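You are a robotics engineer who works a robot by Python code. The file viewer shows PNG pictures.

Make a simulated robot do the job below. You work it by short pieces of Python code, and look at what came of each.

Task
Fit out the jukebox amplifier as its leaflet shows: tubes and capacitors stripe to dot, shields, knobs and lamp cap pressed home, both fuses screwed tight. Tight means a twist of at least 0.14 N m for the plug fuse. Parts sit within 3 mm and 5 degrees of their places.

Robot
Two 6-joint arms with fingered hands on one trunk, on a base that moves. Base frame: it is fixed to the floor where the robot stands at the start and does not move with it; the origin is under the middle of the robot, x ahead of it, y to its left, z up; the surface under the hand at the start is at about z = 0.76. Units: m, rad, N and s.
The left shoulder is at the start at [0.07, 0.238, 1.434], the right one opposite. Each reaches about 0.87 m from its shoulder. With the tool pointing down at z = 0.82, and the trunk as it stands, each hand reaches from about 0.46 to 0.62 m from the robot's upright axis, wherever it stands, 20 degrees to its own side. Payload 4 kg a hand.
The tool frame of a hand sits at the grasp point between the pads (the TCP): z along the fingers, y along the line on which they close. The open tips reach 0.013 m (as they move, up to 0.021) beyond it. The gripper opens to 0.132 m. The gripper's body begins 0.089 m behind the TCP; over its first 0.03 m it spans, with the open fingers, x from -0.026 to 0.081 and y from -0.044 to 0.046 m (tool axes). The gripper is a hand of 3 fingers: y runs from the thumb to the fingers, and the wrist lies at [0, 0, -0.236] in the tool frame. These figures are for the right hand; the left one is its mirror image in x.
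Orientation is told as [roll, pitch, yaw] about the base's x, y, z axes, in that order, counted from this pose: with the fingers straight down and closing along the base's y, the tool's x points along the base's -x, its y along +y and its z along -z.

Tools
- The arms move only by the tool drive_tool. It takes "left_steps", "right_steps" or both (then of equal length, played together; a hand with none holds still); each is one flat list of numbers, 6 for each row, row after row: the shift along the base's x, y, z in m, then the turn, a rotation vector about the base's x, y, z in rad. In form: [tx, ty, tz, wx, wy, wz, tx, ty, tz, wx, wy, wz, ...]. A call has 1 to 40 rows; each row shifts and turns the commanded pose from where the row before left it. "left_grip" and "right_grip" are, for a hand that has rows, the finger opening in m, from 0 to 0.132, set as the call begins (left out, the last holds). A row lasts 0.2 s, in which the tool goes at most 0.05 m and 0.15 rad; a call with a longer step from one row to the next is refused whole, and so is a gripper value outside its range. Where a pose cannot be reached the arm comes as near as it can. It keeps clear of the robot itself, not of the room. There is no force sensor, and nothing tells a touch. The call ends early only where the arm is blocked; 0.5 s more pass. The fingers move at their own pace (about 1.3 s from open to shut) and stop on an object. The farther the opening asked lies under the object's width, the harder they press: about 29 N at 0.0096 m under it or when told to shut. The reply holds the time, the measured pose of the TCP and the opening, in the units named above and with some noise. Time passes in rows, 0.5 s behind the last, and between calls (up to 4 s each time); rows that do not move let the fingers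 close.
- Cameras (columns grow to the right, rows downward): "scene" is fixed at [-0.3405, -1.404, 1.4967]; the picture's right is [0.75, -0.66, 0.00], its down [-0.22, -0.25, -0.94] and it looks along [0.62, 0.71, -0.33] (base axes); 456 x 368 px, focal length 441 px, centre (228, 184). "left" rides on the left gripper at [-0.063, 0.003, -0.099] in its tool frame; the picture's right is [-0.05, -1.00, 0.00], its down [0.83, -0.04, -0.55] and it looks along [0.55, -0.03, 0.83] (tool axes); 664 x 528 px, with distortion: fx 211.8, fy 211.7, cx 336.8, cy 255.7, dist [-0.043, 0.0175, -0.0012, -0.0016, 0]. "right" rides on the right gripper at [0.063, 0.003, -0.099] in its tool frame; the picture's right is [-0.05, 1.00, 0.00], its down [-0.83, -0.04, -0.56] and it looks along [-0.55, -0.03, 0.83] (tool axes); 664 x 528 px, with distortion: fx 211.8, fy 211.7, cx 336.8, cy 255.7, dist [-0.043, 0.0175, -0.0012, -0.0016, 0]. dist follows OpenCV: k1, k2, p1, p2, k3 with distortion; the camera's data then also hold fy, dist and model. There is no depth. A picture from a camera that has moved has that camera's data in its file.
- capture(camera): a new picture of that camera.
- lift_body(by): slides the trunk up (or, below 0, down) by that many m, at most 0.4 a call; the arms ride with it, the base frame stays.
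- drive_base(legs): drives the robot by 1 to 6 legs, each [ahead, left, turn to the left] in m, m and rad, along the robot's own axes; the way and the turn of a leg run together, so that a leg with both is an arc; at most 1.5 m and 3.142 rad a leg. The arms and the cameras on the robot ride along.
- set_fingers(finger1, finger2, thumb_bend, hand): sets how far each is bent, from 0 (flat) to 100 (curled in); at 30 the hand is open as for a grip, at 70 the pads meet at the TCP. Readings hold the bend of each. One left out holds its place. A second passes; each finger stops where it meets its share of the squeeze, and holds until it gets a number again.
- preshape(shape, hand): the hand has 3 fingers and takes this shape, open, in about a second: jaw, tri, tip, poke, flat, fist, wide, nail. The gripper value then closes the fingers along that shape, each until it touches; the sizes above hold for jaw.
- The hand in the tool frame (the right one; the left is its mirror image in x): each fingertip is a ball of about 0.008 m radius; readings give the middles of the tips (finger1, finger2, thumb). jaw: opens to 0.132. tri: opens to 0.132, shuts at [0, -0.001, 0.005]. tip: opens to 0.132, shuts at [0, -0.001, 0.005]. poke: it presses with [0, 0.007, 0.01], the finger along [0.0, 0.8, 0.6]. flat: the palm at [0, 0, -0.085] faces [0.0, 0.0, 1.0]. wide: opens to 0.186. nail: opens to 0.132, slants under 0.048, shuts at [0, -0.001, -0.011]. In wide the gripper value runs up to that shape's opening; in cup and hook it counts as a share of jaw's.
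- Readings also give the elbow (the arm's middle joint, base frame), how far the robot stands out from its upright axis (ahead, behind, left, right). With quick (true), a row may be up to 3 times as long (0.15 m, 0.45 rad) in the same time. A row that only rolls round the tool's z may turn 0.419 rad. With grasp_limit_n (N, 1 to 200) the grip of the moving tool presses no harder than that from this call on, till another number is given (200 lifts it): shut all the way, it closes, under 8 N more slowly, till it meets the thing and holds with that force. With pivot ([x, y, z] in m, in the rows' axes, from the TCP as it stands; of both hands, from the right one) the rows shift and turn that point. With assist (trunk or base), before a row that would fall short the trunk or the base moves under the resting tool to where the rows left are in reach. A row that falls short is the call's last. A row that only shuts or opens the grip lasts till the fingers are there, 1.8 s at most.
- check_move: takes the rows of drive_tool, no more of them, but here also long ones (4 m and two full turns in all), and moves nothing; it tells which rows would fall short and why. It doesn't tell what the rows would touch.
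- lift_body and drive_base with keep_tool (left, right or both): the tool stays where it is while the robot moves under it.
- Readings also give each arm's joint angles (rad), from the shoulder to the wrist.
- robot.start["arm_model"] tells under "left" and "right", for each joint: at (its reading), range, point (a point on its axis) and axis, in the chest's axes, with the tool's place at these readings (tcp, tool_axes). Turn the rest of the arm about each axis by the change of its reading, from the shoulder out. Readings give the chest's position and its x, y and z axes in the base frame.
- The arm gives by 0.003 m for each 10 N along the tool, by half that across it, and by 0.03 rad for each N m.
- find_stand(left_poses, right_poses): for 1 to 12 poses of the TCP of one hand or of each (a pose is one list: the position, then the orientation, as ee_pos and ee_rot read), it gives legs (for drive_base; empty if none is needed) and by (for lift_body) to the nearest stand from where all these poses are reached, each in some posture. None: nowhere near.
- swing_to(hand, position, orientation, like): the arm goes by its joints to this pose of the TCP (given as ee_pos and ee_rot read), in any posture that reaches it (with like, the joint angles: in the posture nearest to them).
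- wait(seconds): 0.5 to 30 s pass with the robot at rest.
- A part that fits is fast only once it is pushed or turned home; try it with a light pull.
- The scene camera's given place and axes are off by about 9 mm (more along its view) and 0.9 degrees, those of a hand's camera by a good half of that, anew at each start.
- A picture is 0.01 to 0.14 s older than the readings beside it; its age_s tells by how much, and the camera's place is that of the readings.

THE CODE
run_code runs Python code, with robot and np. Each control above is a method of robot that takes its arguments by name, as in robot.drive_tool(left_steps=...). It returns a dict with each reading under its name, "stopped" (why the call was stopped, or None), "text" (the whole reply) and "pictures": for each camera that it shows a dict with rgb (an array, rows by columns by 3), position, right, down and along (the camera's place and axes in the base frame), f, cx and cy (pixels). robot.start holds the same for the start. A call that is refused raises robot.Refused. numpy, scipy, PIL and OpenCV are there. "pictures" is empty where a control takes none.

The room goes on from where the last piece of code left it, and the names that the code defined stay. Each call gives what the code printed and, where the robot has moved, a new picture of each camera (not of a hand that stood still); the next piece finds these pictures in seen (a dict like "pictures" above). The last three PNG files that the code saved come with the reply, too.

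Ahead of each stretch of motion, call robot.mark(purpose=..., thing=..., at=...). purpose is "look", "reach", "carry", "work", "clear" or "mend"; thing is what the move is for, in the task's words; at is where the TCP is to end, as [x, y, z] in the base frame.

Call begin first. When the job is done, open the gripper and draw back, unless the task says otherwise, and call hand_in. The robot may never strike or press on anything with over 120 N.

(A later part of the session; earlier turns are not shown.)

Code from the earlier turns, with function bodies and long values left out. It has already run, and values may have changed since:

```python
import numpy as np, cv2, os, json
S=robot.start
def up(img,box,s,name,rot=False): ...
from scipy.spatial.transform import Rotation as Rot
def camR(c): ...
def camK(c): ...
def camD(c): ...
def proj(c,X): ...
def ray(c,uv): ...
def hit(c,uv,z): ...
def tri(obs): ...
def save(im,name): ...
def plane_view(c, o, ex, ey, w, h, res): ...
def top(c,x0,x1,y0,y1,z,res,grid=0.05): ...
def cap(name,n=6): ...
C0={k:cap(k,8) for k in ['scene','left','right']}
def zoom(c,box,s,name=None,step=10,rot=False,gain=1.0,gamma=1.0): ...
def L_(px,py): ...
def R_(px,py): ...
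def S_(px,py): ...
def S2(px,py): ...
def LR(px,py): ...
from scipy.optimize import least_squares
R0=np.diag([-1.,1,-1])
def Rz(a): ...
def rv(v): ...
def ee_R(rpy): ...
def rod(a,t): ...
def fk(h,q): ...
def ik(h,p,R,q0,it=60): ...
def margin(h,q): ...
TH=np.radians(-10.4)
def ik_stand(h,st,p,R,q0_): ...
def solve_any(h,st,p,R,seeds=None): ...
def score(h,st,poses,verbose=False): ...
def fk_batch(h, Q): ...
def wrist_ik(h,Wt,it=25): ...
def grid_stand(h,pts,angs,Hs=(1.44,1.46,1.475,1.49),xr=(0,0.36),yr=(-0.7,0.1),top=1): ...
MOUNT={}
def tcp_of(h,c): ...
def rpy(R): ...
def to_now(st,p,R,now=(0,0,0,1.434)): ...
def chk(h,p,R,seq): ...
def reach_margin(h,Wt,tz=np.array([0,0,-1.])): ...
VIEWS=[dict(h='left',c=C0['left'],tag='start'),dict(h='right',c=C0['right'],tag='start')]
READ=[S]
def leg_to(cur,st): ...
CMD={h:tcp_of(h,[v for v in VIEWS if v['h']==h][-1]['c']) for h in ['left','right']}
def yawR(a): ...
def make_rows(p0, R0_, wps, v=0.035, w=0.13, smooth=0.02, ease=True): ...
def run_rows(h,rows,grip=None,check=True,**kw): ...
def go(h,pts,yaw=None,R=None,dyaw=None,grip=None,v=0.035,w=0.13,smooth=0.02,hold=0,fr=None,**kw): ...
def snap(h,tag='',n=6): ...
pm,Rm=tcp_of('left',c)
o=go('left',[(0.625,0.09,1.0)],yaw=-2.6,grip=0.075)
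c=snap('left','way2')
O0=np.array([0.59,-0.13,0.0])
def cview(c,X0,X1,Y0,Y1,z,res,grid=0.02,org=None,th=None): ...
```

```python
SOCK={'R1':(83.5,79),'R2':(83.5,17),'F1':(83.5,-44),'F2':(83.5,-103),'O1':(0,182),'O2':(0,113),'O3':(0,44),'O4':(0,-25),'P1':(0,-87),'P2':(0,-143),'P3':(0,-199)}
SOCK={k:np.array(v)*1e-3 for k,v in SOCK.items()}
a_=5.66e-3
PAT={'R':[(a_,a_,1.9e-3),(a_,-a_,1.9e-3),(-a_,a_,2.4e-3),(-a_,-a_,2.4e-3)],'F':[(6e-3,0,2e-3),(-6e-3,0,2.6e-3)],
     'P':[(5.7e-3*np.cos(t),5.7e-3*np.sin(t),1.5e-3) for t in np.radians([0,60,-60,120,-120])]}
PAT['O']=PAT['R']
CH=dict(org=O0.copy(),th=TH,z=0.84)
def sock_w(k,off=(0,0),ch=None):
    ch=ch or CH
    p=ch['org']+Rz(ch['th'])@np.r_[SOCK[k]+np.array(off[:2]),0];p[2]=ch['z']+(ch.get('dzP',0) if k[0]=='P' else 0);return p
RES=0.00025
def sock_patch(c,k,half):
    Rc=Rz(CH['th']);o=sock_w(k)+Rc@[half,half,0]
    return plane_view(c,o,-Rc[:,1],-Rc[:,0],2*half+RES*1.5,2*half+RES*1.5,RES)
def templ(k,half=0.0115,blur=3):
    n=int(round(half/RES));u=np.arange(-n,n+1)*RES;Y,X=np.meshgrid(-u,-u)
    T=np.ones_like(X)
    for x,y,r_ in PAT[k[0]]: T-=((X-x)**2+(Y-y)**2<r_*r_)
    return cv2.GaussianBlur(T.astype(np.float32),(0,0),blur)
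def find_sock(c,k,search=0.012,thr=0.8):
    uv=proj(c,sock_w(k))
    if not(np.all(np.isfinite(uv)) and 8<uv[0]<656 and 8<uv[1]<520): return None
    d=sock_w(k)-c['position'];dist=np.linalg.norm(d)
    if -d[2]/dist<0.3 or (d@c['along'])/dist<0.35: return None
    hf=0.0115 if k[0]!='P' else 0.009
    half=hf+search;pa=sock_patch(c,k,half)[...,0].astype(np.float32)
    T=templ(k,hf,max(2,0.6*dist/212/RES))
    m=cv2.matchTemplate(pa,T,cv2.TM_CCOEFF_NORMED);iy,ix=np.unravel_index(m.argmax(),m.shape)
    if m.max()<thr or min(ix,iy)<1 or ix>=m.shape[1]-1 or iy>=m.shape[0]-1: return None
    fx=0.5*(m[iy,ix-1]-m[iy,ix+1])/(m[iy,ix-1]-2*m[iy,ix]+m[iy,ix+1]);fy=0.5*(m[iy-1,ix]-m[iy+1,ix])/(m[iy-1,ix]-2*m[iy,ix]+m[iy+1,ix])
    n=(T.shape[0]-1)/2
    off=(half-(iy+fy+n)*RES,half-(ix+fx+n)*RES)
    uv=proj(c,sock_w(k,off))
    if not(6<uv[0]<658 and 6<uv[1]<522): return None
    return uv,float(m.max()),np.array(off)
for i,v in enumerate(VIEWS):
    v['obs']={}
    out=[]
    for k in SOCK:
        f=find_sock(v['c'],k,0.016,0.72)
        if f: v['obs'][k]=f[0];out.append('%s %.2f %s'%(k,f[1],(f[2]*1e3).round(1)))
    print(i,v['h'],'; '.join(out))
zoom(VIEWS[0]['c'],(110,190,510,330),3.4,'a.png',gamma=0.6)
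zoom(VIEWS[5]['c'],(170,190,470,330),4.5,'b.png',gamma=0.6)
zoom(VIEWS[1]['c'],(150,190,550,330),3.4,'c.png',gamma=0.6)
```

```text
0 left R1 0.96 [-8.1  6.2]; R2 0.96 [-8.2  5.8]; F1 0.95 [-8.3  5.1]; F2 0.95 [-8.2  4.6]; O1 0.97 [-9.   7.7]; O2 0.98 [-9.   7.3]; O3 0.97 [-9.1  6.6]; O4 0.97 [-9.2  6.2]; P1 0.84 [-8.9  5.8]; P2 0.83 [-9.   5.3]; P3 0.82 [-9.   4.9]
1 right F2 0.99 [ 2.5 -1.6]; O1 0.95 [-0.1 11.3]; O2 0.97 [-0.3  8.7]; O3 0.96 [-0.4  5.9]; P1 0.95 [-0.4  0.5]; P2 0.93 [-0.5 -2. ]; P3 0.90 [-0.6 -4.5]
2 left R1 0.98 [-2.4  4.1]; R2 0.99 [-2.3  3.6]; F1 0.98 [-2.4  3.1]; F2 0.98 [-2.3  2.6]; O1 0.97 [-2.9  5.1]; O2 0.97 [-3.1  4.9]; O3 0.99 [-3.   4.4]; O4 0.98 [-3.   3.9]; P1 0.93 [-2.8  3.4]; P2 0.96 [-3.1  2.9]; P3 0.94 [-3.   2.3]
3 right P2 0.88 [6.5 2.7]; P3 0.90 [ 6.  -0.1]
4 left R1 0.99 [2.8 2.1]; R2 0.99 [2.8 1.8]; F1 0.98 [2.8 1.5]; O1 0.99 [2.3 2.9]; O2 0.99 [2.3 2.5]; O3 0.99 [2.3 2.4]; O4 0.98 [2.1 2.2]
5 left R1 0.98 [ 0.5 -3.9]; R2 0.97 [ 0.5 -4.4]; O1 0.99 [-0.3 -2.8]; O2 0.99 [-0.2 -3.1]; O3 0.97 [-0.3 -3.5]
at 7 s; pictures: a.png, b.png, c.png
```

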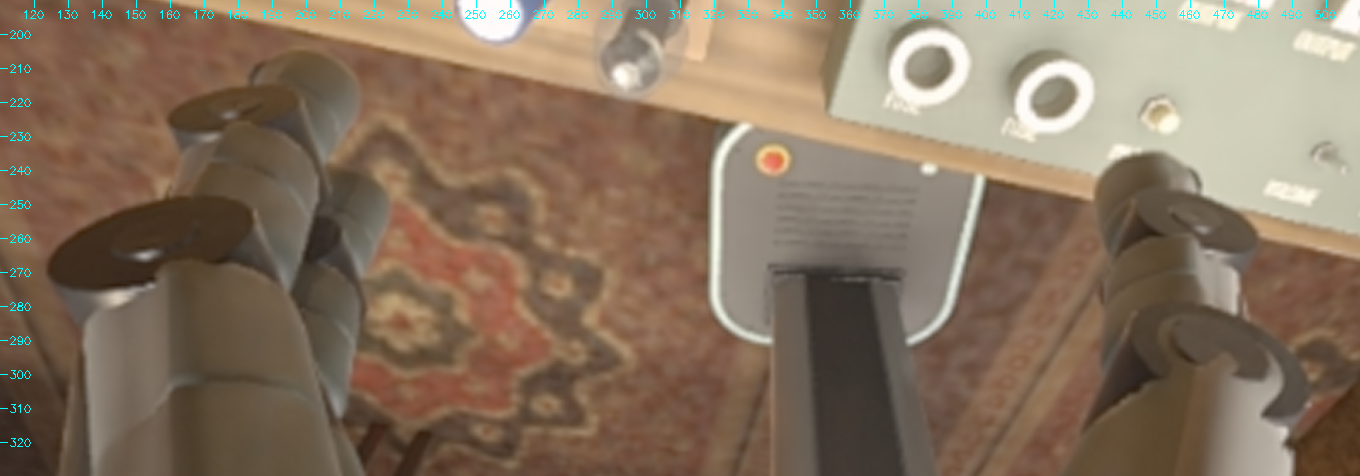

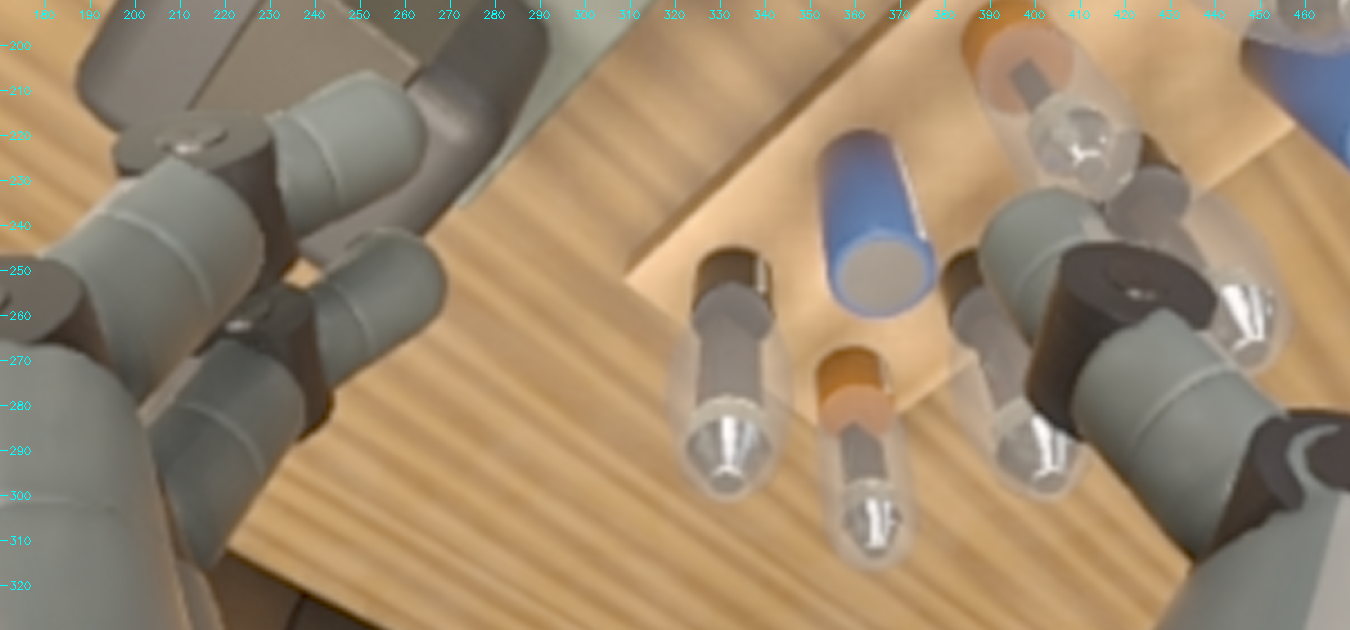

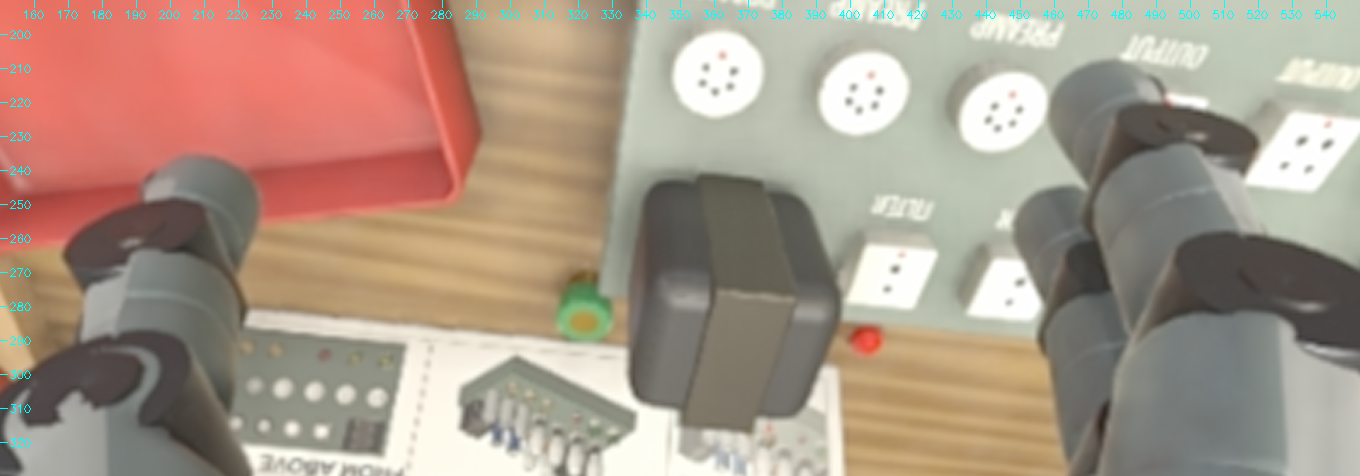

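```python
from scipy.ndimage import map_coordinates, gaussian_filter1d
def sample(img,uv):
    uv=np.asarray(uv);return np.stack([map_coordinates(img[...,k],[uv[...,1],uv[...,0]],order=3,mode='nearest',prefilter=False) for k in range(3)],-1)
def edge_pt(img,uv,n,rng=2.0,wid=1.0,wcol=None):
    n=np.array(n,float);n/=np.linalg.norm(n);t=np.array([-n[1],n[0]])
    s_=np.arange(-rng-1,rng+1.01,0.1)
    g=np.array(uv)+s_[:,None,None]*n+np.linspace(-wid,wid,3)[None,:,None]*t
    pr=sample(img,g).mean(1);d=np.gradient(pr,axis=0)*10
    m=np.linalg.norm(d,axis=1) if wcol is None else d@np.array(wcol)
    m[:10]=-1e9;m[-10:]=-1e9;i=m.argmax()
    return np.array(uv)+s_[i]*n,m[i],(10<i<len(s_)-11)
TIP=[]
def add_tip(vi,box,sc,fi,pts,read):
    pts=np.array(pts)/sc+box
    A=np.c_[2*pts,np.ones(len(pts))];cc=np.linalg.lstsq(A,(pts**2).sum(1),rcond=None)[0][:2]
    for p_ in pts:
        e,m,ok=edge_pt(VIEWS[vi]['c']['rgb'],p_,p_-cc,1.2)
        if ok: TIP.append((VIEWS[vi]['h'],np.array(read[VIEWS[vi]['h']+'_fingertips'][fi]),e))
add_tip(0,(110,190),3.4,0,[(300,51),(325,55),(345,68),(357,88),(358,105)],S)
add_tip(0,(110,190),3.4,1,[(350,168),(372,176),(387,195),(389,215)],S)
add_tip(0,(110,190),3.4,2,[(1097,215),(1100,188),(1115,165),(1140,154),(1160,154)],S)
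r5=VIEWS[5]['read']
add_tip(5,(170,190),4.5,0,[(365,72),(392,79),(415,100),(426,130),(418,160),(400,178)],r5)
add_tip(5,(170,190),4.5,1,[(395,229),(420,236),(440,260),(446,285),(440,305)],r5)
add_tip(5,(170,190),4.5,2,[(982,255),(985,230),(1000,207),(1025,192),(1050,188)],r5)
add_tip(1,(150,190),3.4,0,[(1052,125),(1053,100),(1068,76),(1090,63),(1115,60)],S)
add_tip(1,(150,190),3.4,1,[(1017,240),(1018,218),(1033,197),(1060,187)],S)
add_tip(1,(150,190),3.4,2,[(190,156),(215,158),(240,170),(255,190),(258,210)],S)
CAL={'left':np.zeros(6),'right':np.zeros(6)}   # camera-frame shift, rotation
def apply_cal(c,h,cal=None,dv=None):
    cal=CAL[h] if cal is None else cal
    R=camR(c);p=c['position']
    if dv is not None:
        pt=p-R@MOUNT[h][1].T@MOUNT[h][0]
        Rd=rv(dv[3:]);p=pt+Rd@(p-pt)+dv[:3];R=Rd@R
    o=dict(c);o['position']=p+R@cal[:3];R2=R@rv(cal[3:]);o['right'],o['down'],o['along']=R2.T
    return o
def tool_cam(h,cal=None):
    c={k:C0[h][k] for k in ['f','fy','cx','cy','dist']};c['position']=MOUNT[h][0];c['right'],c['down'],c['along']=MOUNT[h][1].T
    return apply_cal(c,h,cal)
SK=list(SOCK)
PTS={}   # extra named points: name -> initial xyz ; observations in view['pts']
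def BA(st=0.0006,sr=0.002,tipw=0.0005,verbose=True,use=None):
    idx=[i for i,v in enumerate(VIEWS) if (v.get('obs') or v.get('pts')) and not v.get('skip') and (use is None or i in use)]
    PK=list(PTS)
    x0=np.r_[CAL['left'],CAL['right'],np.ravel([sock_w(k)[:2] for k in SK]),CH['z'],CH.get('dzP',0),0.008,np.ravel([PTS[k] for k in PK]),np.ravel([VIEWS[i].get('dv',np.zeros(6)) for i in idx])]
    n1=12+2*len(SK);n2=n1+3+3*len(PK)
    def f(x,parts=False):
        cal={'left':x[:6],'right':x[6:12]};sp=x[12:n1].reshape(-1,2);z,dzp,rt=x[n1:n1+3]
        W={k:np.r_[sp[j],z+(dzp if k[0]=='P' else 0)] for j,k in enumerate(SK)}
        Wp={k:x[n1+3+3*j:n1+6+3*j] for j,k in enumerate(PK)}
        res=[];pv=[]
        for j,i in enumerate(idx):
            v=VIEWS[i];dv=x[n2+6*j:n2+6*j+6];c=apply_cal(v['c'],v['h'],cal[v['h']],dv)
            ks=list(v.get('obs',{}));e=np.zeros((0,2));e2=np.zeros((0,2))
            if ks: e=proj(c,np.array([W[k] for k in ks]))-np.array([v['obs'][k] for k in ks]);res.append(e.ravel()/0.15)
            kp=list(v.get('pts',{}))
            if kp: e2=proj(c,np.array([Wp[k] for k in kp]))-np.array([v['pts'][k] for k in kp]);res.append(e2.ravel()/0.4)
            res.append(dv/np.r_[[st]*3,[sr]*3]);pv.append((i,e,dv,kp,e2))
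        tr=[]
        for h in cal:
            T=[t for t in TIP if t[0]==h];c=tool_cam(h,cal[h])
            d=ray(c,np.array([t[2] for t in T]));w=np.array([t[1] for t in T])-c['position']
            e=np.linalg.norm(np.cross(w,d),axis=1)-rt;tr.append(e);res.append(e/tipw)
            res.append(cal[h]/np.r_[[0.005]*3,[0.009]*3])
        res.append([(rt-0.008)/0.0005,dzp/0.003])
        if parts: return W,Wp,pv,tr,rt
        return np.concatenate(res)
    o=least_squares(f,x0,loss='soft_l1',x_scale=0.001)
    x=o.x;W,Wp,pv,tr,rt=f(x,True)
    sd=np.sqrt(np.diag(np.linalg.pinv(o.jac.T@o.jac)))
    CAL['left']=x[:6].copy();CAL['right']=x[6:12].copy();PTS.update({k:v.copy() for k,v in Wp.items()})
    d=np.array([W[k] for k in ['O1','O2','O3','O4','P1','P2','P3']])[:,:2];u=np.linalg.svd(d-d.mean(0))[2][0];u*=np.sign(u[1])
    CH['th']=np.arctan2(-u[0],u[1]);CH['z']=x[n1];CH['dzP']=x[n1+1]
    for k in SK: SOCK[k]=(Rz(-CH['th'])@(W[k]-CH['org']))[:2]
    for i,e,dv,kp,e2 in pv:
        VIEWS[i]['dv']=dv.copy()
        if verbose: print(i,VIEWS[i]['h'],len(e),'rms %.2f'%(np.sqrt((e**2).mean()) if len(e) else 0),'pts %.2f'%(np.sqrt((e2**2).mean()) if len(e2) else 0),(dv*1e3).round(1))
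    print('calL',(x[:6]*1e3).round(1),'sd',(sd[:6]*1e3).round(1));print('calR',(x[6:12]*1e3).round(1),'sd',(sd[6:12]*1e3).round(1))
    print('th',np.degrees(CH['th']).round(2),'z',CH['z'].round(4),CH['dzP'].round(4),'rt',rt.round(4),'tip rms',[(t.std()*1e3).round(2) for t in tr])
    if verbose: print({k:tuple(float(a) for a in (v*1e3).round(1)) for k,v in SOCK.items()})
BA()
def vc(i):
    v=VIEWS[i];return apply_cal(v['c'],v['h'],None,v.get('dv'))
```

```text
0 left 11 rms 0.03 pts 0.00 [-0.2 -0.1 -0.1  0.1  1.1  0.8]
1 right 7 rms 0.04 pts 0.00 [-0.3  0.3  0.   1.2 -0.2 -1.2]
2 left 11 rms 0.04 pts 0.00 [ 0.2  0.3  0.1  1.3 -0.7  0.2]
3 right 2 rms 0.03 pts 0.00 [-0.  -0.1 -0.  -0.3  0.2  0.1]
4 left 7 rms 0.05 pts 0.00 [ 0.1 -0.6  0.2 -0.9  0.1  0.2]
5 left 5 rms 0.03 pts 0.00 [ 0.2  0.  -0.1  0.6  0.5  0.9]
calL [ 6.2  3.  -9.6 -2.1  4.3 -5.9] sd [0.4 0.4 0.8 1.9 1.8 1.8]
calR [ -2.3  -0.1   0.6  -4.8   5.4 -10.2] sd [0.4 0.7 0.7 4.4 2.3 1.9]
th -9.92 z 0.8461 0.0001 rt 0.0083 tip rms [np.float64(0.52), np.float64(0.24)]
{'R1': (81.3, 77.2), 'R2': (81.3, 14.1), 'F1': (81.2, -48.1), 'F2': (81.2, -108.3), 'O1': (-3.8, 182.7), 'O2': (-3.9, 112.5), 'O3': (-4.0, 42.2), 'O4': (-4.1, -28.0), 'P1': (-3.8, -91.2), 'P2': (-3.9, -148.3), 'P3': (-3.9, -205.4)}
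at 7 s; pictures: none, as the robot has not moved
```

```python
tc=tool_cam('left')
def hitx(c,uv,x):
    d=ray(c,np.array(uv,float));return c['position']+d*(x-c['position'][0])/d[0]
for n,uv,x in [('open DIP',(180,222.4),-0.022),('open PIP',(153.5,264.1),-0.023),('open thumb DIP',(460,253.5),-0.011),('open thumb PIP',(465,291),-0.012),('.075 DIP',(211.1,222.2),-0.022),('.075 PIP',(170,256),-0.023),('.075 th DIP',(424,255),-0.011),('.075 th PIP',(468,295),-0.012),('PIP outer',(124,268),-0.023),('PIP inner',(183,256),-0.023),('DIP outer',(159.5,226),-0.022),('DIP inner',(199,219),-0.022)]:
    print(n,(hitx(tc,uv,x)*1e3).round(1))
zoom(VIEWS[4]['c'],(250,260,420,380),7,'a.png',rot=True,gamma=0.8)
zoom(VIEWS[5]['c'],(300,120,510,330),5.5,'b.png',rot=True,gamma=0.8)
zoom(VIEWS[5]['c'],(90,190,530,440),3,'c.png',gamma=0.6,step=20)
```

```text
open DIP [-22.   65.3 -22.5]
open PIP [-23.   53.7 -54.8]
open thumb DIP [-11.  -69.4 -19.4]
open thumb PIP [-12.  -56.3 -48.9]
.075 DIP [-22.   52.1 -20.8]
.075 PIP [-23.   51.6 -49.9]
.075 th DIP [-11.  -49.2 -22.5]
.075 th PIP [-12.  -56.4 -51.1]
PIP outer [-23.   60.9 -57.5]
PIP inner [-23.   47.4 -49.6]
DIP outer [-22.   71.5 -26.9]
DIP inner [-22.   59.1 -18.1]
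at 7 s; pictures: a.png, b.png, c.png
```

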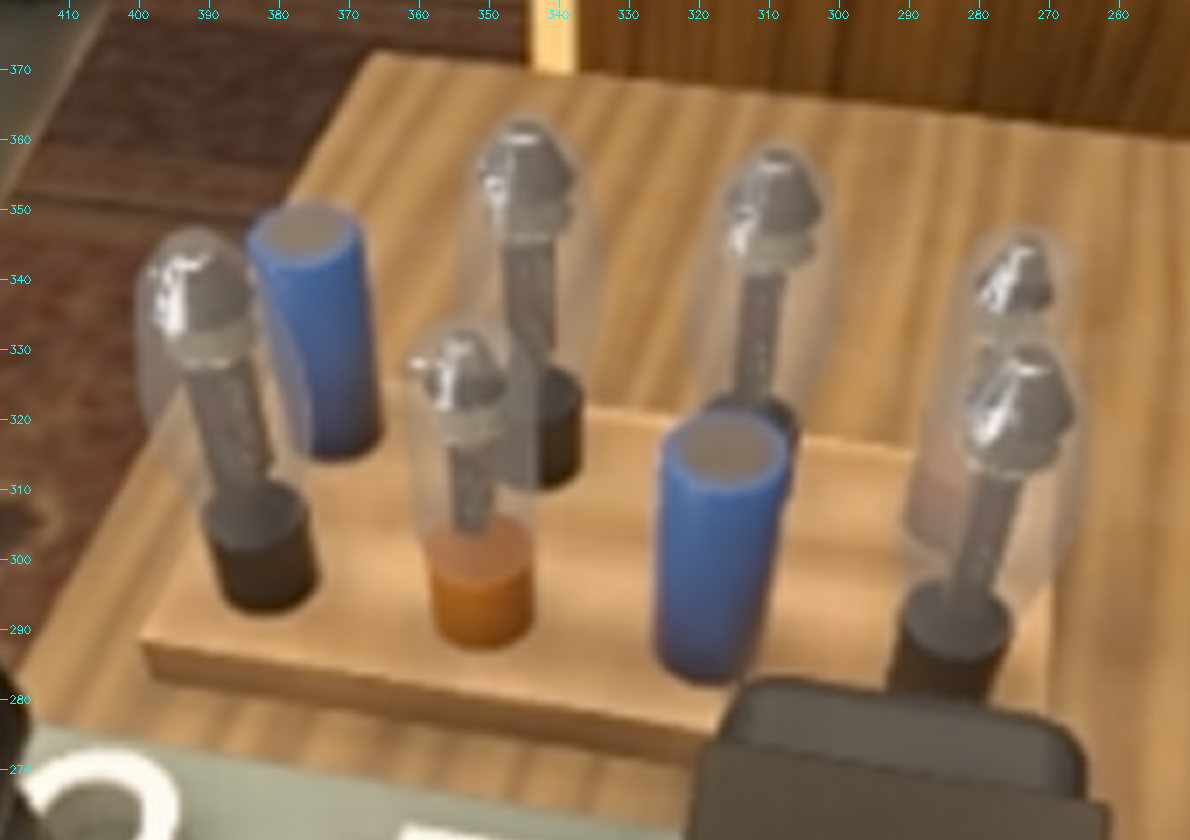

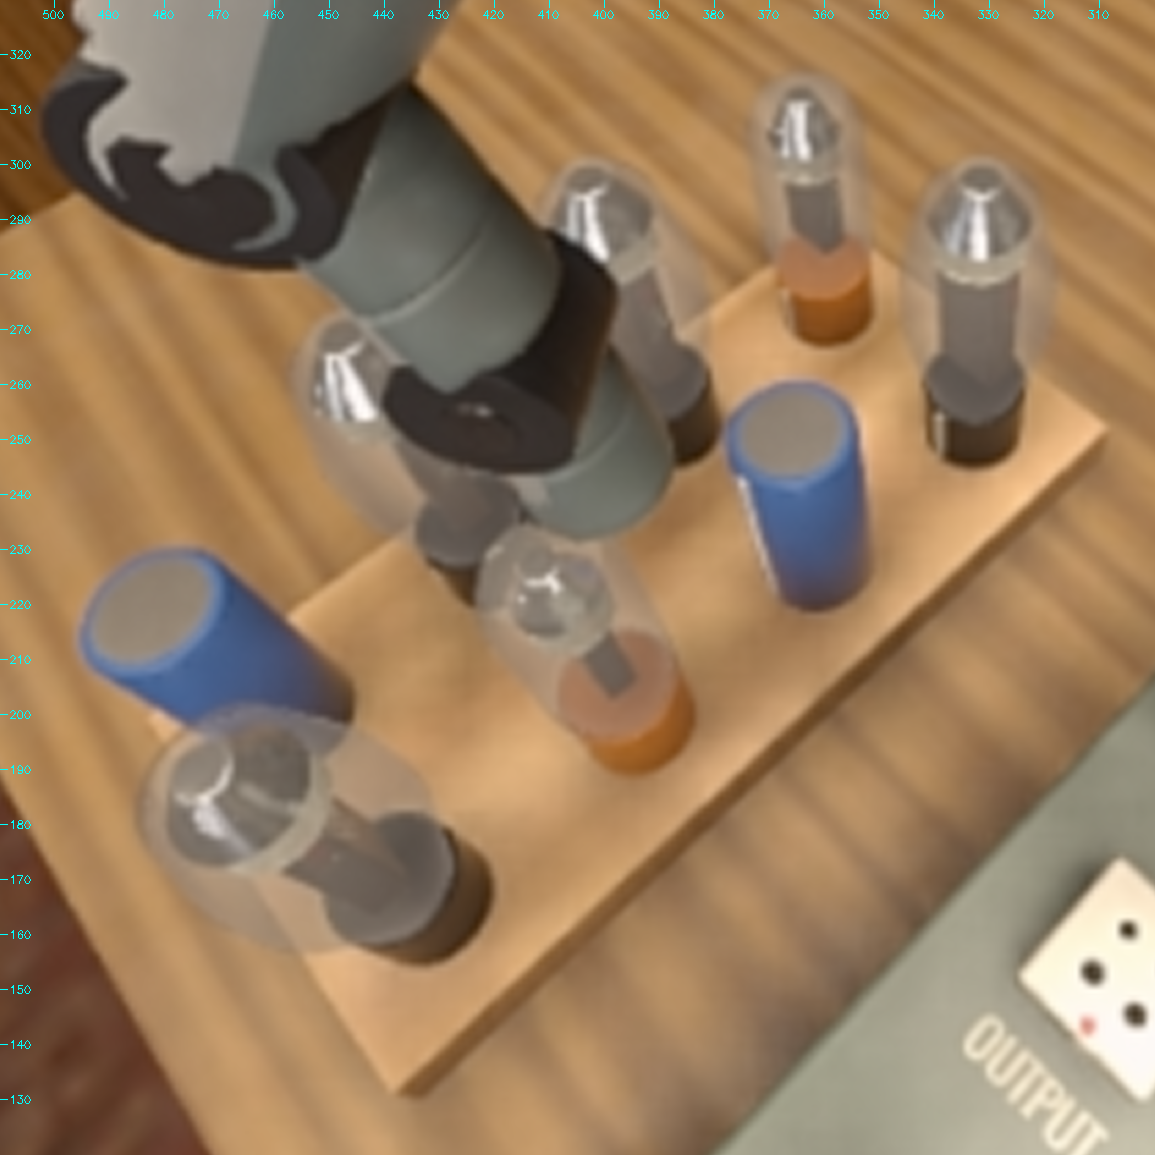

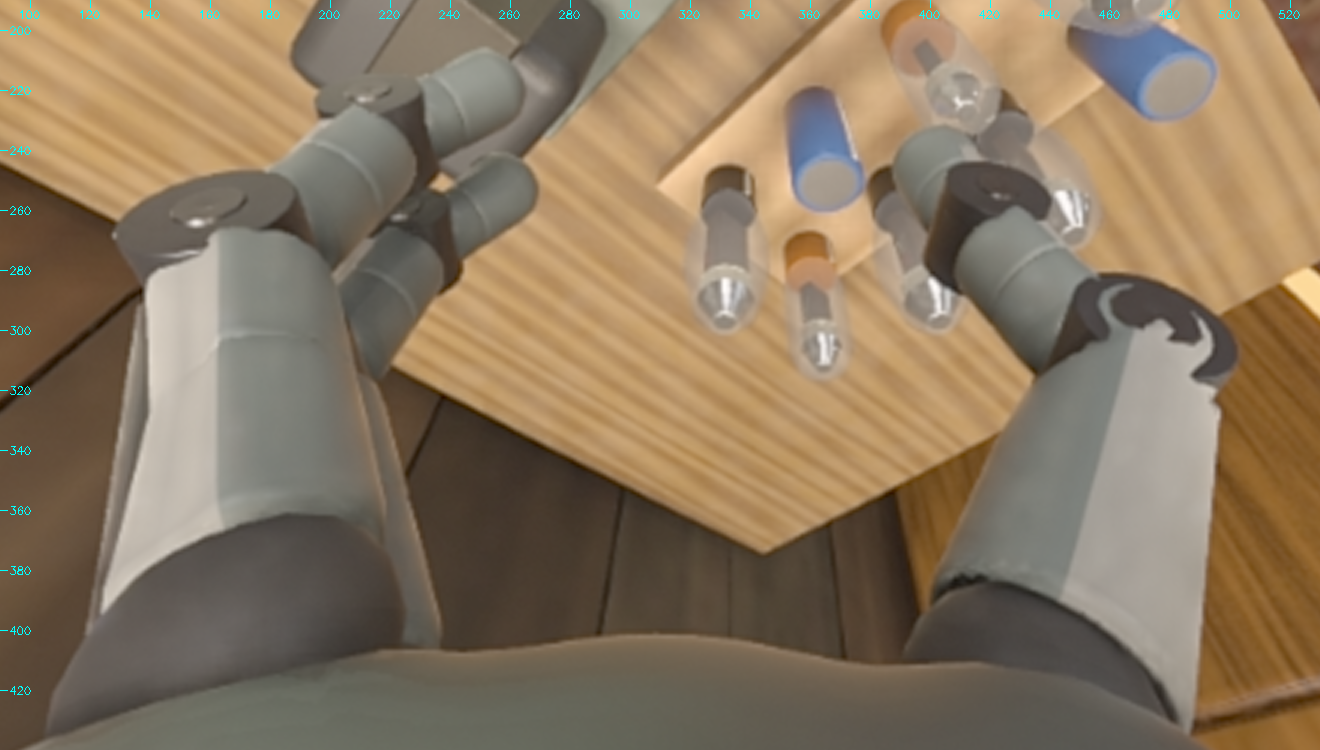

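```python
def Z4(px,py): return np.array([250+(1189-px)/7,260+(839-py)/7])
def Z5(px,py): return np.array([300+(1154-px)/5.5,120+(1154-py)/5.5])
c0,c2,c4,c5=vc(0),vc(2),vc(4),vc(5)
RK={}
for k,ob in {'cap1':[(c0,LR(468,516)),(c4,Z4(728,453)),(c5,Z5(792,430))],'cap2':[(c0,LR(170,965)),(c4,Z4(305,231)),(c5,Z5(153,608))],
  'o_fr':[(c0,LR(370,1060)),(c4,Z4(192,242)),(c5,Z5(200,778))],'o3l':[(c0,LR(125,750)),(c4,Z4(524,133)),(c5,Z5(340,330))],
  'o2l':[(c0,LR(122,412)),(c4,Z4(775,158)),(c5,Z5(592,178))],'o_br':[(c0,LR(502,82)),(c4,Z4(1027,358)),(c5,Z5(982,180))],
  'rect_a':[(c0,LR(416,806)),(c4,Z4(460,340)),(c5,Z5(537,578))],'rect_b':[(c4,Z4(1025,242)),(c5,Z5(797,98))]}.items():
    X,e=tri(ob);RK[k]=X;print(k,X.round(4),e)
for k,ob in {'rackFR':[(c0,LR(488,1040)),(c4,Z4(140,640)),(c5,Z5(398,1090))],'rackBR':[(c0,LR(665,128)),(c5,Z5(1108,428))]}.items():
    X,e=tri(ob);print(k,X.round(4),e)
def cyl_pts(c,base,axis,r,z0,z1,bottom=True,topc=None,sides=True,n=9,arc=75):
    # visible outline points of a cylinder; returns 3D points and outward 3D directions
    axis=np.array(axis,float);axis/=np.linalg.norm(axis)
    w=c['position']-base;w=w-axis*(w@axis);D=np.linalg.norm(w);e1=w/D;e2=np.cross(axis,e1)
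    ph=np.arccos(min(r/D,0.999));P_=[];N_=[];G=[]
    def rad(t): return np.cos(t)*e1+np.sin(t)*e2
    if sides:
        for sg in (1,-1):
            for z in np.linspace(z0,z1,n+2)[1:-1]: P_.append(base+axis*z+r*rad(sg*ph));N_.append(axis);G.append('L' if sg<0 else 'R')
    if bottom:
        for t in np.linspace(-1,1,2*n+1)*min(np.radians(arc),ph): P_.append(base+axis*z0+r*rad(t));N_.append(rad(t+np.pi/2));G.append('b')
    if topc:
        ts={'back':np.pi+np.linspace(-1,1,2*n+1)*(np.pi-ph)*0.95,'front':np.linspace(-1,1,2*n+1)*ph*0.9,'all':np.linspace(0,2*np.pi,4*n,endpoint=False)}[topc]
        for t in ts: P_.append(base+axis*z1+r*rad(t));N_.append(rad(t+np.pi/2));G.append('t')
    P_=np.array(P_);T_=np.array(N_)
    uv=proj(c,P_);t=proj(c,P_+T_*1e-4)-uv;t/=np.linalg.norm(t,axis=1,keepdims=True)
    nn=np.c_[t[:,1],-t[:,0]]
    G=np.array(G)
    ctr=proj(c,base+axis*((P_-base)@axis)[:,None])
    nn*=np.sign(((uv-ctr)*nn).sum(1))[:,None]
    return uv,nn,G
def overlay(c,box,s,pts=(),lines=(),rot=True,gamma=0.8,step=10,gain=1.0):
    im=zoom(c,box,s,None,step,rot,gain,gamma);x0,y0,x1,y1=[int(round(v)) for v in box];H,W=im.shape[:2]
    def T(uv):
        q=(np.atleast_2d(uv)-[x0,y0])*s
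        if rot: q=np.array([W-1,H-1])-q
        return q[np.isfinite(q).all(1)&(np.abs(q)<1e4).all(1)]
    for uv,col in pts:
        if len(uv)==0: continue
        for q in T(uv): cv2.circle(im,tuple(np.round(q*16).astype(int)),24,col,-1,cv2.LINE_AA,4)
    for uv,col in lines: cv2.polylines(im,[np.round(T(uv)*16).astype(np.int32)],False,col,1,cv2.LINE_AA,4)
    return im
def circ(ctr,r,axis=(0,0,1),n=48):
    axis=np.array(axis,float);e1=np.cross(axis,[0.3,1,0.1]);e1/=np.linalg.norm(e1);e2=np.cross(axis,e1)
    t=np.linspace(0,2*np.pi,n+1);return np.array(ctr)+r*(np.outer(np.cos(t),e1)+np.outer(np.sin(t),e2))
```

```text
cap1 [0.6787 0.186  0.8558] [array([-0.4, -0. ]), array([0. , 0.2]), array([-0.4, -0.3])]
cap2 [0.5526 0.2825 0.856 ] [array([ 0.1, -0.2]), array([ 0.1, -0.1]), array([0.3, 0.2])]
o_fr [0.54   0.2106 0.8976] [array([0.3, 0.3]), array([ 0.3, -0.6]), array([0.3, 1.6])]
o3l [0.6221 0.2712 0.8955] [array([-0.1,  0.1]), array([-0.5,  0.5]), array([-0.1, -1. ])]
o2l [0.6915 0.2587 0.8958] [array([0.8, 0.9]), array([-0.9,  0. ]), array([ 0.9, -0.1])]
o_br [0.7472 0.1746 0.896 ] [array([0.3, 1.3]), array([-0.7,  0.1]), array([ 0.4, -0.1])]
rect_a [0.6083 0.1982 0.8788] [array([-0.2,  1. ]), array([ 0.1, -0.5]), array([-0.5,  1.1])]
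rect_b [0.7588 0.2454 0.8807] [array([ 0.1, -0.2]), array([-0. ,  0.2])]
rackFR [0.5036 0.1841 0.7801] [array([ 0. , -0.5]), array([0.2, 0.2]), array([ 0.2, -0.5])]
rackBR [0.7738 0.1372 0.7785] [array([ 0.1, -0.1]), array([ 0.1, -0. ])]
at 7 s; pictures: none, as the robot has not moved
```

```python
def fit_cyl(cams,par,free,kw=None,rngs=(2.5,1.5,1.0),minmag=6,prior=None,filt=None,verbose=True,wcol=None):
    # par: x,y,z0,h,r,tx,ty
    par=dict(par);kw=kw or {}
    def geo(pp): return np.array([pp['x'],pp['y'],pp['z0']]),np.array([pp.get('tx',0),pp.get('ty',0),1.])
    for rng in rngs:
        E=[]
        for j,c in enumerate(cams):
            k=kw[j] if isinstance(kw,list) else kw
            b,a=geo(par);uv,nn,G=cyl_pts(c,b,a,par['r'],0,par['h'],**k)
            es=[edge_pt(c['rgb'],u,n_,rng,0.7,wcol) if (np.all(np.isfinite(u)) and 3<u[0]<c['rgb'].shape[1]-4 and 3<u[1]<c['rgb'].shape[0]-4) else (u,0,False) for u,n_ in zip(uv,nn)]
            ok=np.array([e[2] and e[1]>minmag for e in es]);ep=np.array([e[0] for e in es])
            if filt: ok&=filt(j,uv,G)
            E.append((c,k,ep,nn,ok,G))
        def f(x):
            pp=dict(par);pp.update(zip(free,x));b,a=geo(pp);res=[]
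            for c,k,ep,nn,ok,G in E:
                uv,_,_=cyl_pts(c,b,a,pp['r'],0,pp['h'],**k);res.append(((uv-ep)*nn).sum(1)[ok]/0.25)
            for k,(m,s_) in (prior or {}).items(): res.append([(pp[k]-m)/s_])
            return np.concatenate(res)
        o=least_squares(f,[par.get(k,0) for k in free],loss='cauchy',x_scale=0.001);par.update(zip(free,o.x))
    sd=np.sqrt(np.diag(np.linalg.pinv(o.jac.T@o.jac)))
    if verbose: print(' '.join('%s=%.4f(%.1f)'%(k,par[k],s_*1e3) for k,s_ in zip(free,sd)),'n',[int(e[4].sum()) for e in E],'mad %.2f'%(np.median(np.abs(o.fun))*0.25))
    return par,E
def show_fit(cams,par,E,s=8,pad=14,extra=0.0,name='a.png',rot=True,gamma=0.8):
    ims=[];b=np.array([par['x'],par['y'],par['z0']]);a=np.array([par.get('tx',0),par.get('ty',0),1.]);a/=np.linalg.norm(a)
    for c,e in zip(cams,E):
        l0=proj(c,circ(b,par['r'],a));l1=proj(c,circ(b+a*par['h'],par['r'],a));al=np.r_[l0,l1,proj(c,circ(b+a*(par['h']+extra),par['r'],a))]
        lo=np.nanmin(al,0)-pad;hi=np.nanmax(al,0)+pad
        ims.append(overlay(c,(lo[0],lo[1],hi[0],hi[1]),s,[(e[2][e[4]],(255,0,255))],[(l0,(0,255,0)),(l1,(0,255,0))],rot=rot,gamma=gamma))
    return hcat(ims,name)
def hcat(ims,name=None):
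    H=max(i.shape[0] for i in ims);im=np.hstack([np.pad(i,((0,H-i.shape[0]),(0,4),(0,0))) for i in ims])
    if name: save(im,name)
    return im
cams=[c0,c4,c5]
pa,E=fit_cyl(cams,dict(x=0.6083,y=0.1982,z0=0.779,h=0.024,r=0.016),['x','y','z0','r'],minmag=4)
show_fit(cams,pa,E,extra=0.08,name='a.png')
pc,E=fit_cyl(cams,dict(x=0.6787,y=0.186,z0=0.779,h=0.077,r=0.017),['x','y','z0','r','h'],kw=[dict(topc='all',bottom=False,sides=False),dict(topc='back'),dict(topc='back')],minmag=4)
show_fit(cams,pc,E,name='b.png')
po,E=fit_cyl(cams,dict(x=0.54,y=0.2106,z0=0.779,h=0.027,r=0.016),['x','y','z0','r'],minmag=4)
show_fit(cams,po,E,extra=0.09,name='c.png',s=6)
```

```text
x=0.6091(0.1) y=0.1992(0.2) z0=0.7791(0.4) r=0.0164(0.1) n [33, 37, 37] mad 0.10
x=0.6785(0.1) y=0.1854(0.1) z0=0.7805(0.4) r=0.0160(0.1) h=0.0764(0.5) n [18, 51, 51] mad 0.18
x=0.5397(0.1) y=0.2116(0.2) z0=0.7794(0.3) r=0.0163(0.1) n [37, 37, 37] mad 0.11
at 7 s; pictures: a.png, b.png, c.png
```

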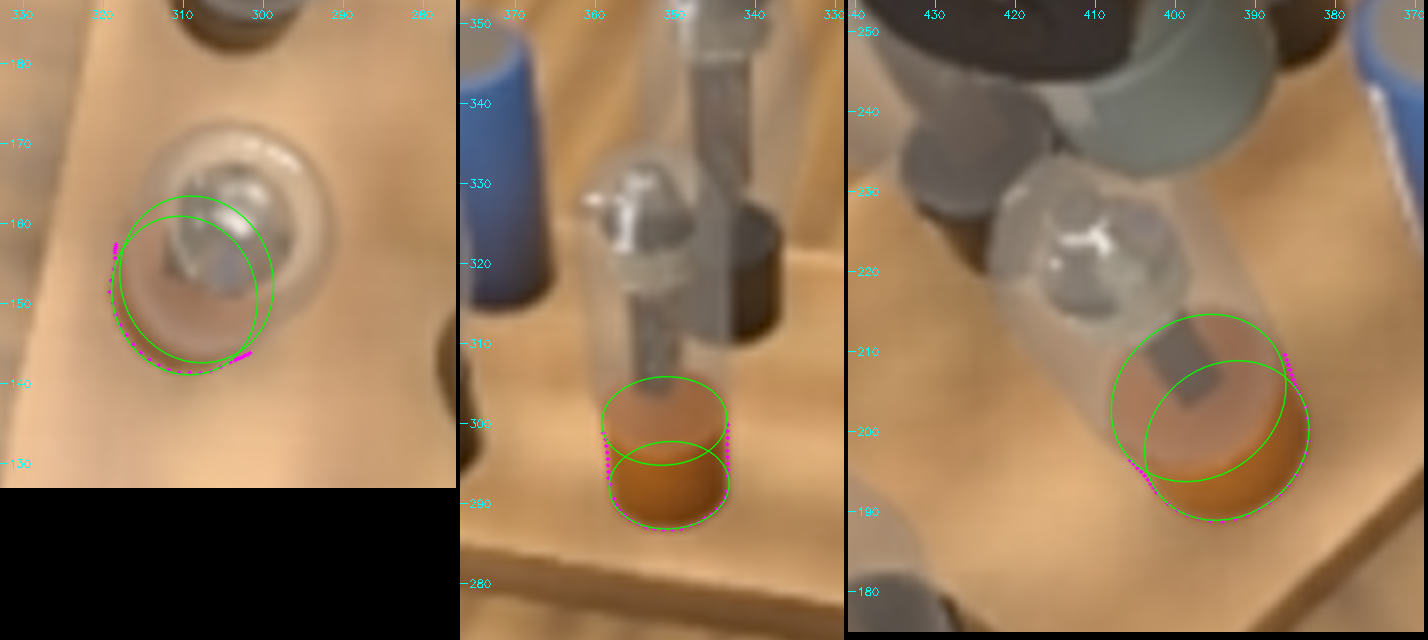

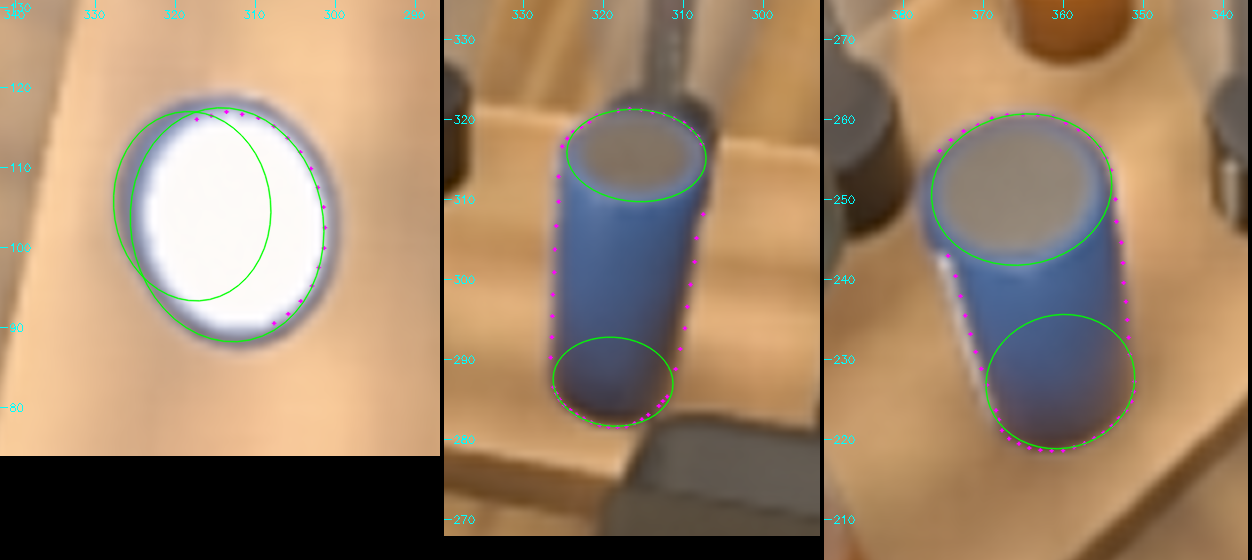

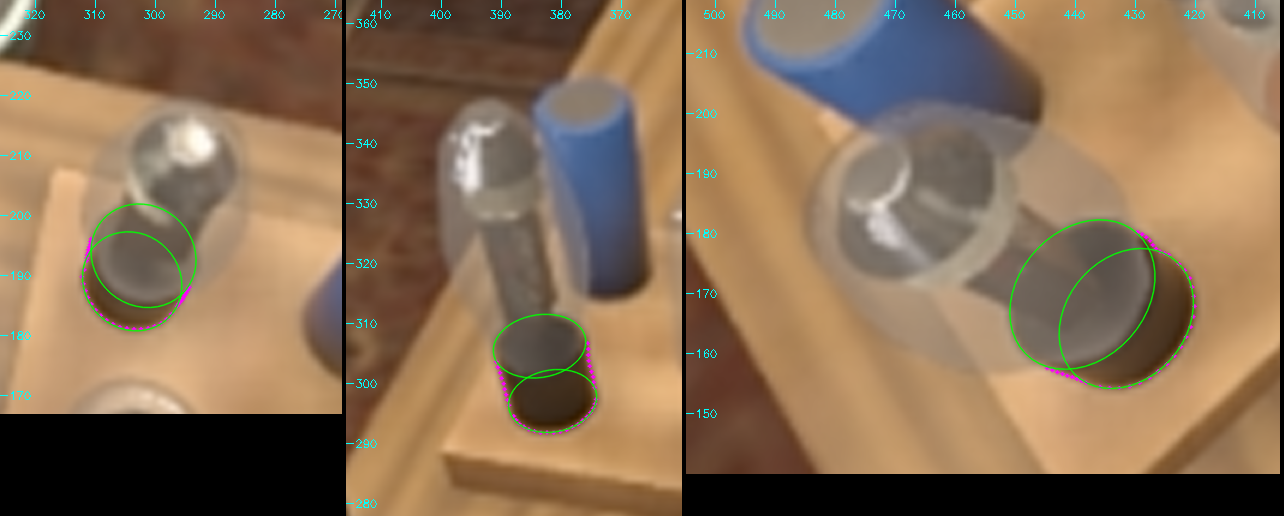

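```python
o=go('left',[(0.585,0.17,0.975),(0.572,0.204,0.945)],yaw=-3.45,grip=0.056)
c=snap('left','hover rect_a');print(o['left_fingertips'],o['left_bend'],o['left_joint angles'],o['chest position'])
zoom(c,(170,100,480,340),4,'a.png',rot=True,gamma=0.8)
```

```text
t=9.5 stopped=None w=0.0565 cmd [0.572 0.204 0.945] [0.     0.     2.8332]
   view 6 cam-cmd mm [-0.6  0.7  1.8] mrad [-3.1  3.3  2.6] | read-cmd mm [-0.1  1.1  0.7]
[[-0.0122, 0.0356, 0.0052], [0.0123, 0.0359, 0.0046], [0.0003, -0.0374, 0.0034]] [53.0, 53.0, 53.0] [-0.22, 0.777, 0.0, 1.878, 0.757, -1.573, -1.175] [0.0576, 0.0085, 1.4336]
at 9 s; pictures: scene, left, a.png
```

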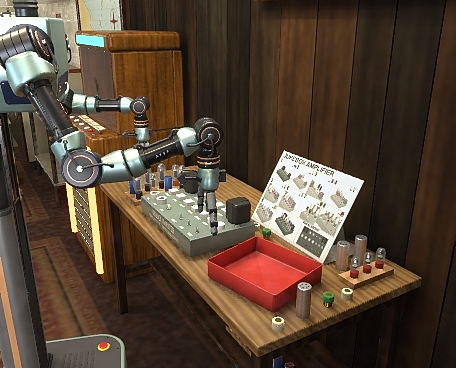

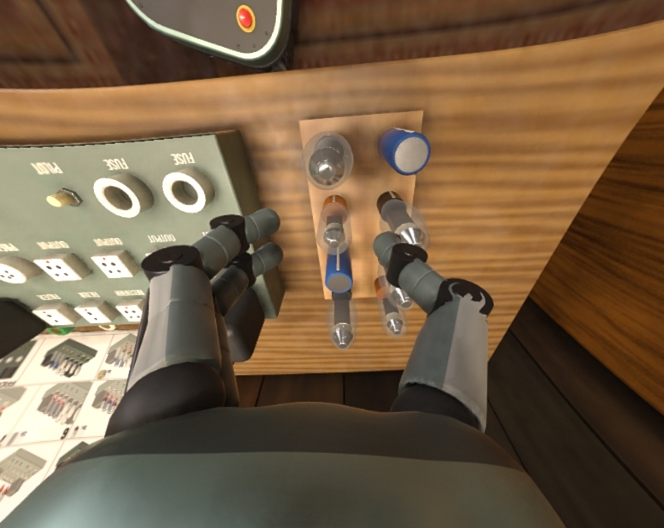

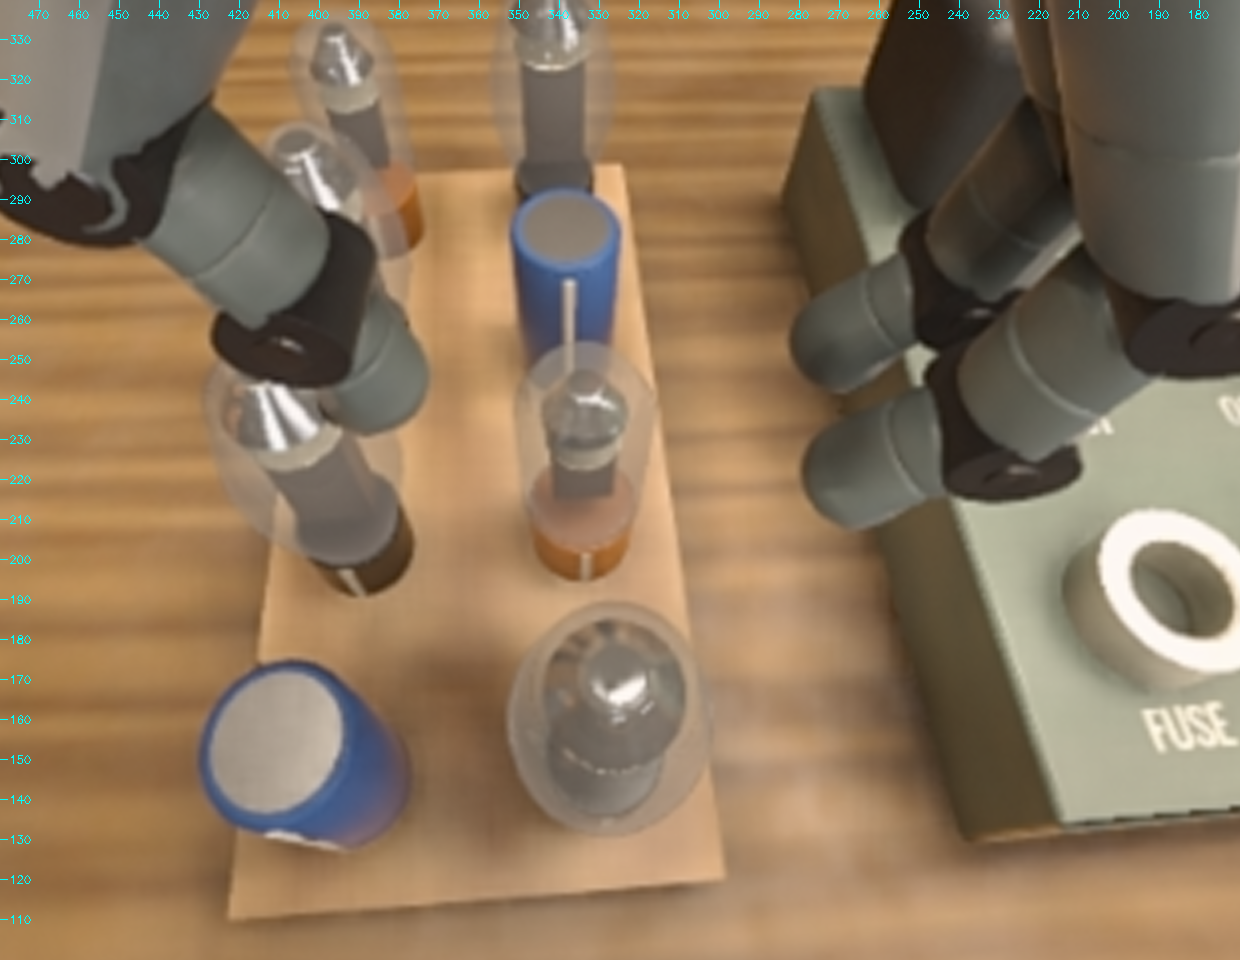

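```python
def detect(i,search=0.008,thr=0.85,show=True):
    v=VIEWS[i];c=vc(i);v['obs']={};out=[]
    for k in SOCK:
        if k in FILLED: continue
        f=find_sock(c,k,search,thr)
        if f: v['obs'][k]=f[0];out.append('%s %.2f %s'%(k,f[1],(f[2]*1e3).round(1)))
    if show: print(i,v['h'],'; '.join(out))
FILLED=set()
def corner(c,uv,w=3):
    g=cv2.cvtColor(c['rgb'].astype(np.float32),cv2.COLOR_RGB2GRAY)
    return cv2.cornerSubPix(g,np.float32([[uv]]),(w,w),(-1,-1),(3,40,0.01))[0,0].astype(float)
def Z6(px,py): return np.array([170+(1239-px)/4,100+(959-py)/4])
detect(6,thr=0.8)
PTS['rackFR']=np.array([0.5036,0.1841,0.7795]);PTS['rackBR']=np.array([0.7738,0.1372,0.7795])
VIEWS[0]['pts']={'rackFR':LR(488,1040),'rackBR':LR(665,128)};VIEWS[4]['pts']={'rackFR':Z4(140,640)}
VIEWS[5]['pts']={'rackFR':Z5(398,1090),'rackBR':Z5(1108,428)};VIEWS[6]['pts']={'rackFR':Z6(724,879),'rackBR':Z6(623,165)}
r6=VIEWS[6]['read']
def add_tip_auto(vi,fi,angs):
    v=VIEWS[vi];h=v['h'];tc=tool_cam(h);P_=np.array(v['read'][h+'_fingertips'][fi]);u0=proj(tc,P_)
    rr=np.linalg.norm(proj(tc,P_+0.0083*tc['right'])-u0)
    for a in np.radians(angs):
        n=np.array([np.cos(a),np.sin(a)]);e,m,ok=edge_pt(v['c']['rgb'],u0+rr*n*0.97,n,2.0)
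        if ok and m>6: TIP.append((h,P_,e))
add_tip_auto(6,0,[-80,-50,-20,10,40]);add_tip_auto(6,1,[-70,-40,-10,20,50]);add_tip_auto(6,2,[-90,-120,-150,180,150])
BA()
c0,c2,c4,c5,c6=[vc(i) for i in (0,2,4,5,6)]
cams=[c0,c4,c5,c6]
pa,E=fit_cyl(cams,pa,['x','y','z0','r'],minmag=4)
def unwrap(c,base,axis,r,z0,z1,az0,daz=50,name=None,nz=40):
    axis=np.array(axis,float);axis/=np.linalg.norm(axis)
    ex=np.array([1.,0,0]);ex-=axis*(ex@axis);ex/=np.linalg.norm(ex);ey=np.cross(axis,ex)
    A=np.radians(az0+np.arange(-daz,daz+0.01,0.25));Z=np.linspace(z1,z0,nz)
    X=base+axis*Z[:,None,None]+r*(np.cos(A)[None,:,None]*ex+np.sin(A)[None,:,None]*ey)
    im=sample(c['rgb'],proj(c,X));return np.degrees(A),im
def stripe(c,base,axis,r,z0,z1,az0,daz=35,ch=2):
    A,im=unwrap(c,base,axis,r,z0,z1,az0,daz)
    pr=im[...,ch].mean(0);bg=gaussian_filter1d(pr,60,mode='nearest');d=pr-bg;i=d.argmax()
    k=np.abs(A-A[i])<12;base_=np.interp(A[k],[A[k][0],A[k][-1]],[pr[k][0],pr[k][-1]]);w=pr[k]-base_;w=np.clip(w-0.35*w.max(),0,None)
    return float((A[k]*w).sum()/w.sum()),float(d[i])
b=np.array([pa['x'],pa['y'],pa['z0']])
print(stripe(c6,b,(0,0,1),0.0165,0.003,0.018,170),np.degrees(CH['th'])+180)
print('cap1',stripe(c6,np.array([0.6787,0.186,0.779]),(0,0,1),0.017,0.05,0.068,170,ch=0))
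ims=[]
for c in [c4,c5,c6]:
    ls=[(proj(c,circ(b+[0,0,z],r_)),(0,255,0)) for z,r_ in [(0.03,0.017),(0.055,0.017),(0.085,0.017),(0.098,0.011)]]
    u=proj(c,b+[0,0,0.055]);ims.append(overlay(c,(u[0]-25,u[1]-40,u[0]+25,u[1]+40),9,[(proj(c,b+[0,0,0.104]),(255,0,0))],ls))
hcat(ims,'a.png');
```

```text
6 left F1 0.97 [ 1.2 -3.1]; F2 0.96 [ 1.2 -3.4]; O3 0.98 [ 0.5 -2.2]; O4 0.97 [ 0.7 -2.6]
0 left 11 rms 0.03 pts 0.43 [-0.4 -0.1 -0.2  0.6  1.6  0.6]
1 right 7 rms 0.04 pts 0.00 [-0.4  0.3  0.1  1.2 -0.2 -1.1]
2 left 11 rms 0.04 pts 0.00 [ 0.1  0.5  0.1  2.  -0.3  0.2]
3 right 2 rms 0.03 pts 0.00 [-0.  -0.1 -0.  -0.3  0.2  0.1]
4 left 7 rms 0.05 pts 0.10 [ 0.1 -0.5  0.2 -0.9 -0.3  0.3]
5 left 5 rms 0.04 pts 0.25 [ 0.3 -0.2  0.2  0.4  0.9  1.4]
6 left 4 rms 0.04 pts 0.16 [ 0.2  0.2 -0.3  1.1  0.2  0.1]
calL [  6.3   3.3 -10.1  -1.8   4.9  -5.5] sd [0.3 0.3 0.7 1.7 1.5 1.7]
calR [ -2.4   0.    0.3  -5.2   5.7 -10. ] sd [0.4 0.6 0.6 4.3 2.2 1.9]
th -9.92 z 0.8468 0.0001 rt 0.0081 tip rms [np.float64(0.5), np.float64(0.26)]
{'R1': (81.2, 77.1), 'R2': (81.1, 13.9), 'F1': (81.0, -48.3), 'F2': (81.0, -108.4), 'O1': (-4.0, 182.5), 'O2': (-4.0, 112.3), 'O3': (-4.1, 42.0), 'O4': (-4.1, -28.1), 'P1': (-3.9, -91.3), 'P2': (-4.0, -148.4), 'P3': (-4.0, -205.5)}
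x=0.6089(0.1) y=0.1992(0.1) z0=0.7800(0.3) r=0.0164(0.1) n [32, 37, 37, 37] mad 0.19
(170.12952509719366, 32.25569534301758) 170.08185913661697
cap1 (167.13204614815137, 74.89305114746094)
at 9 s; pictures: a.png
```

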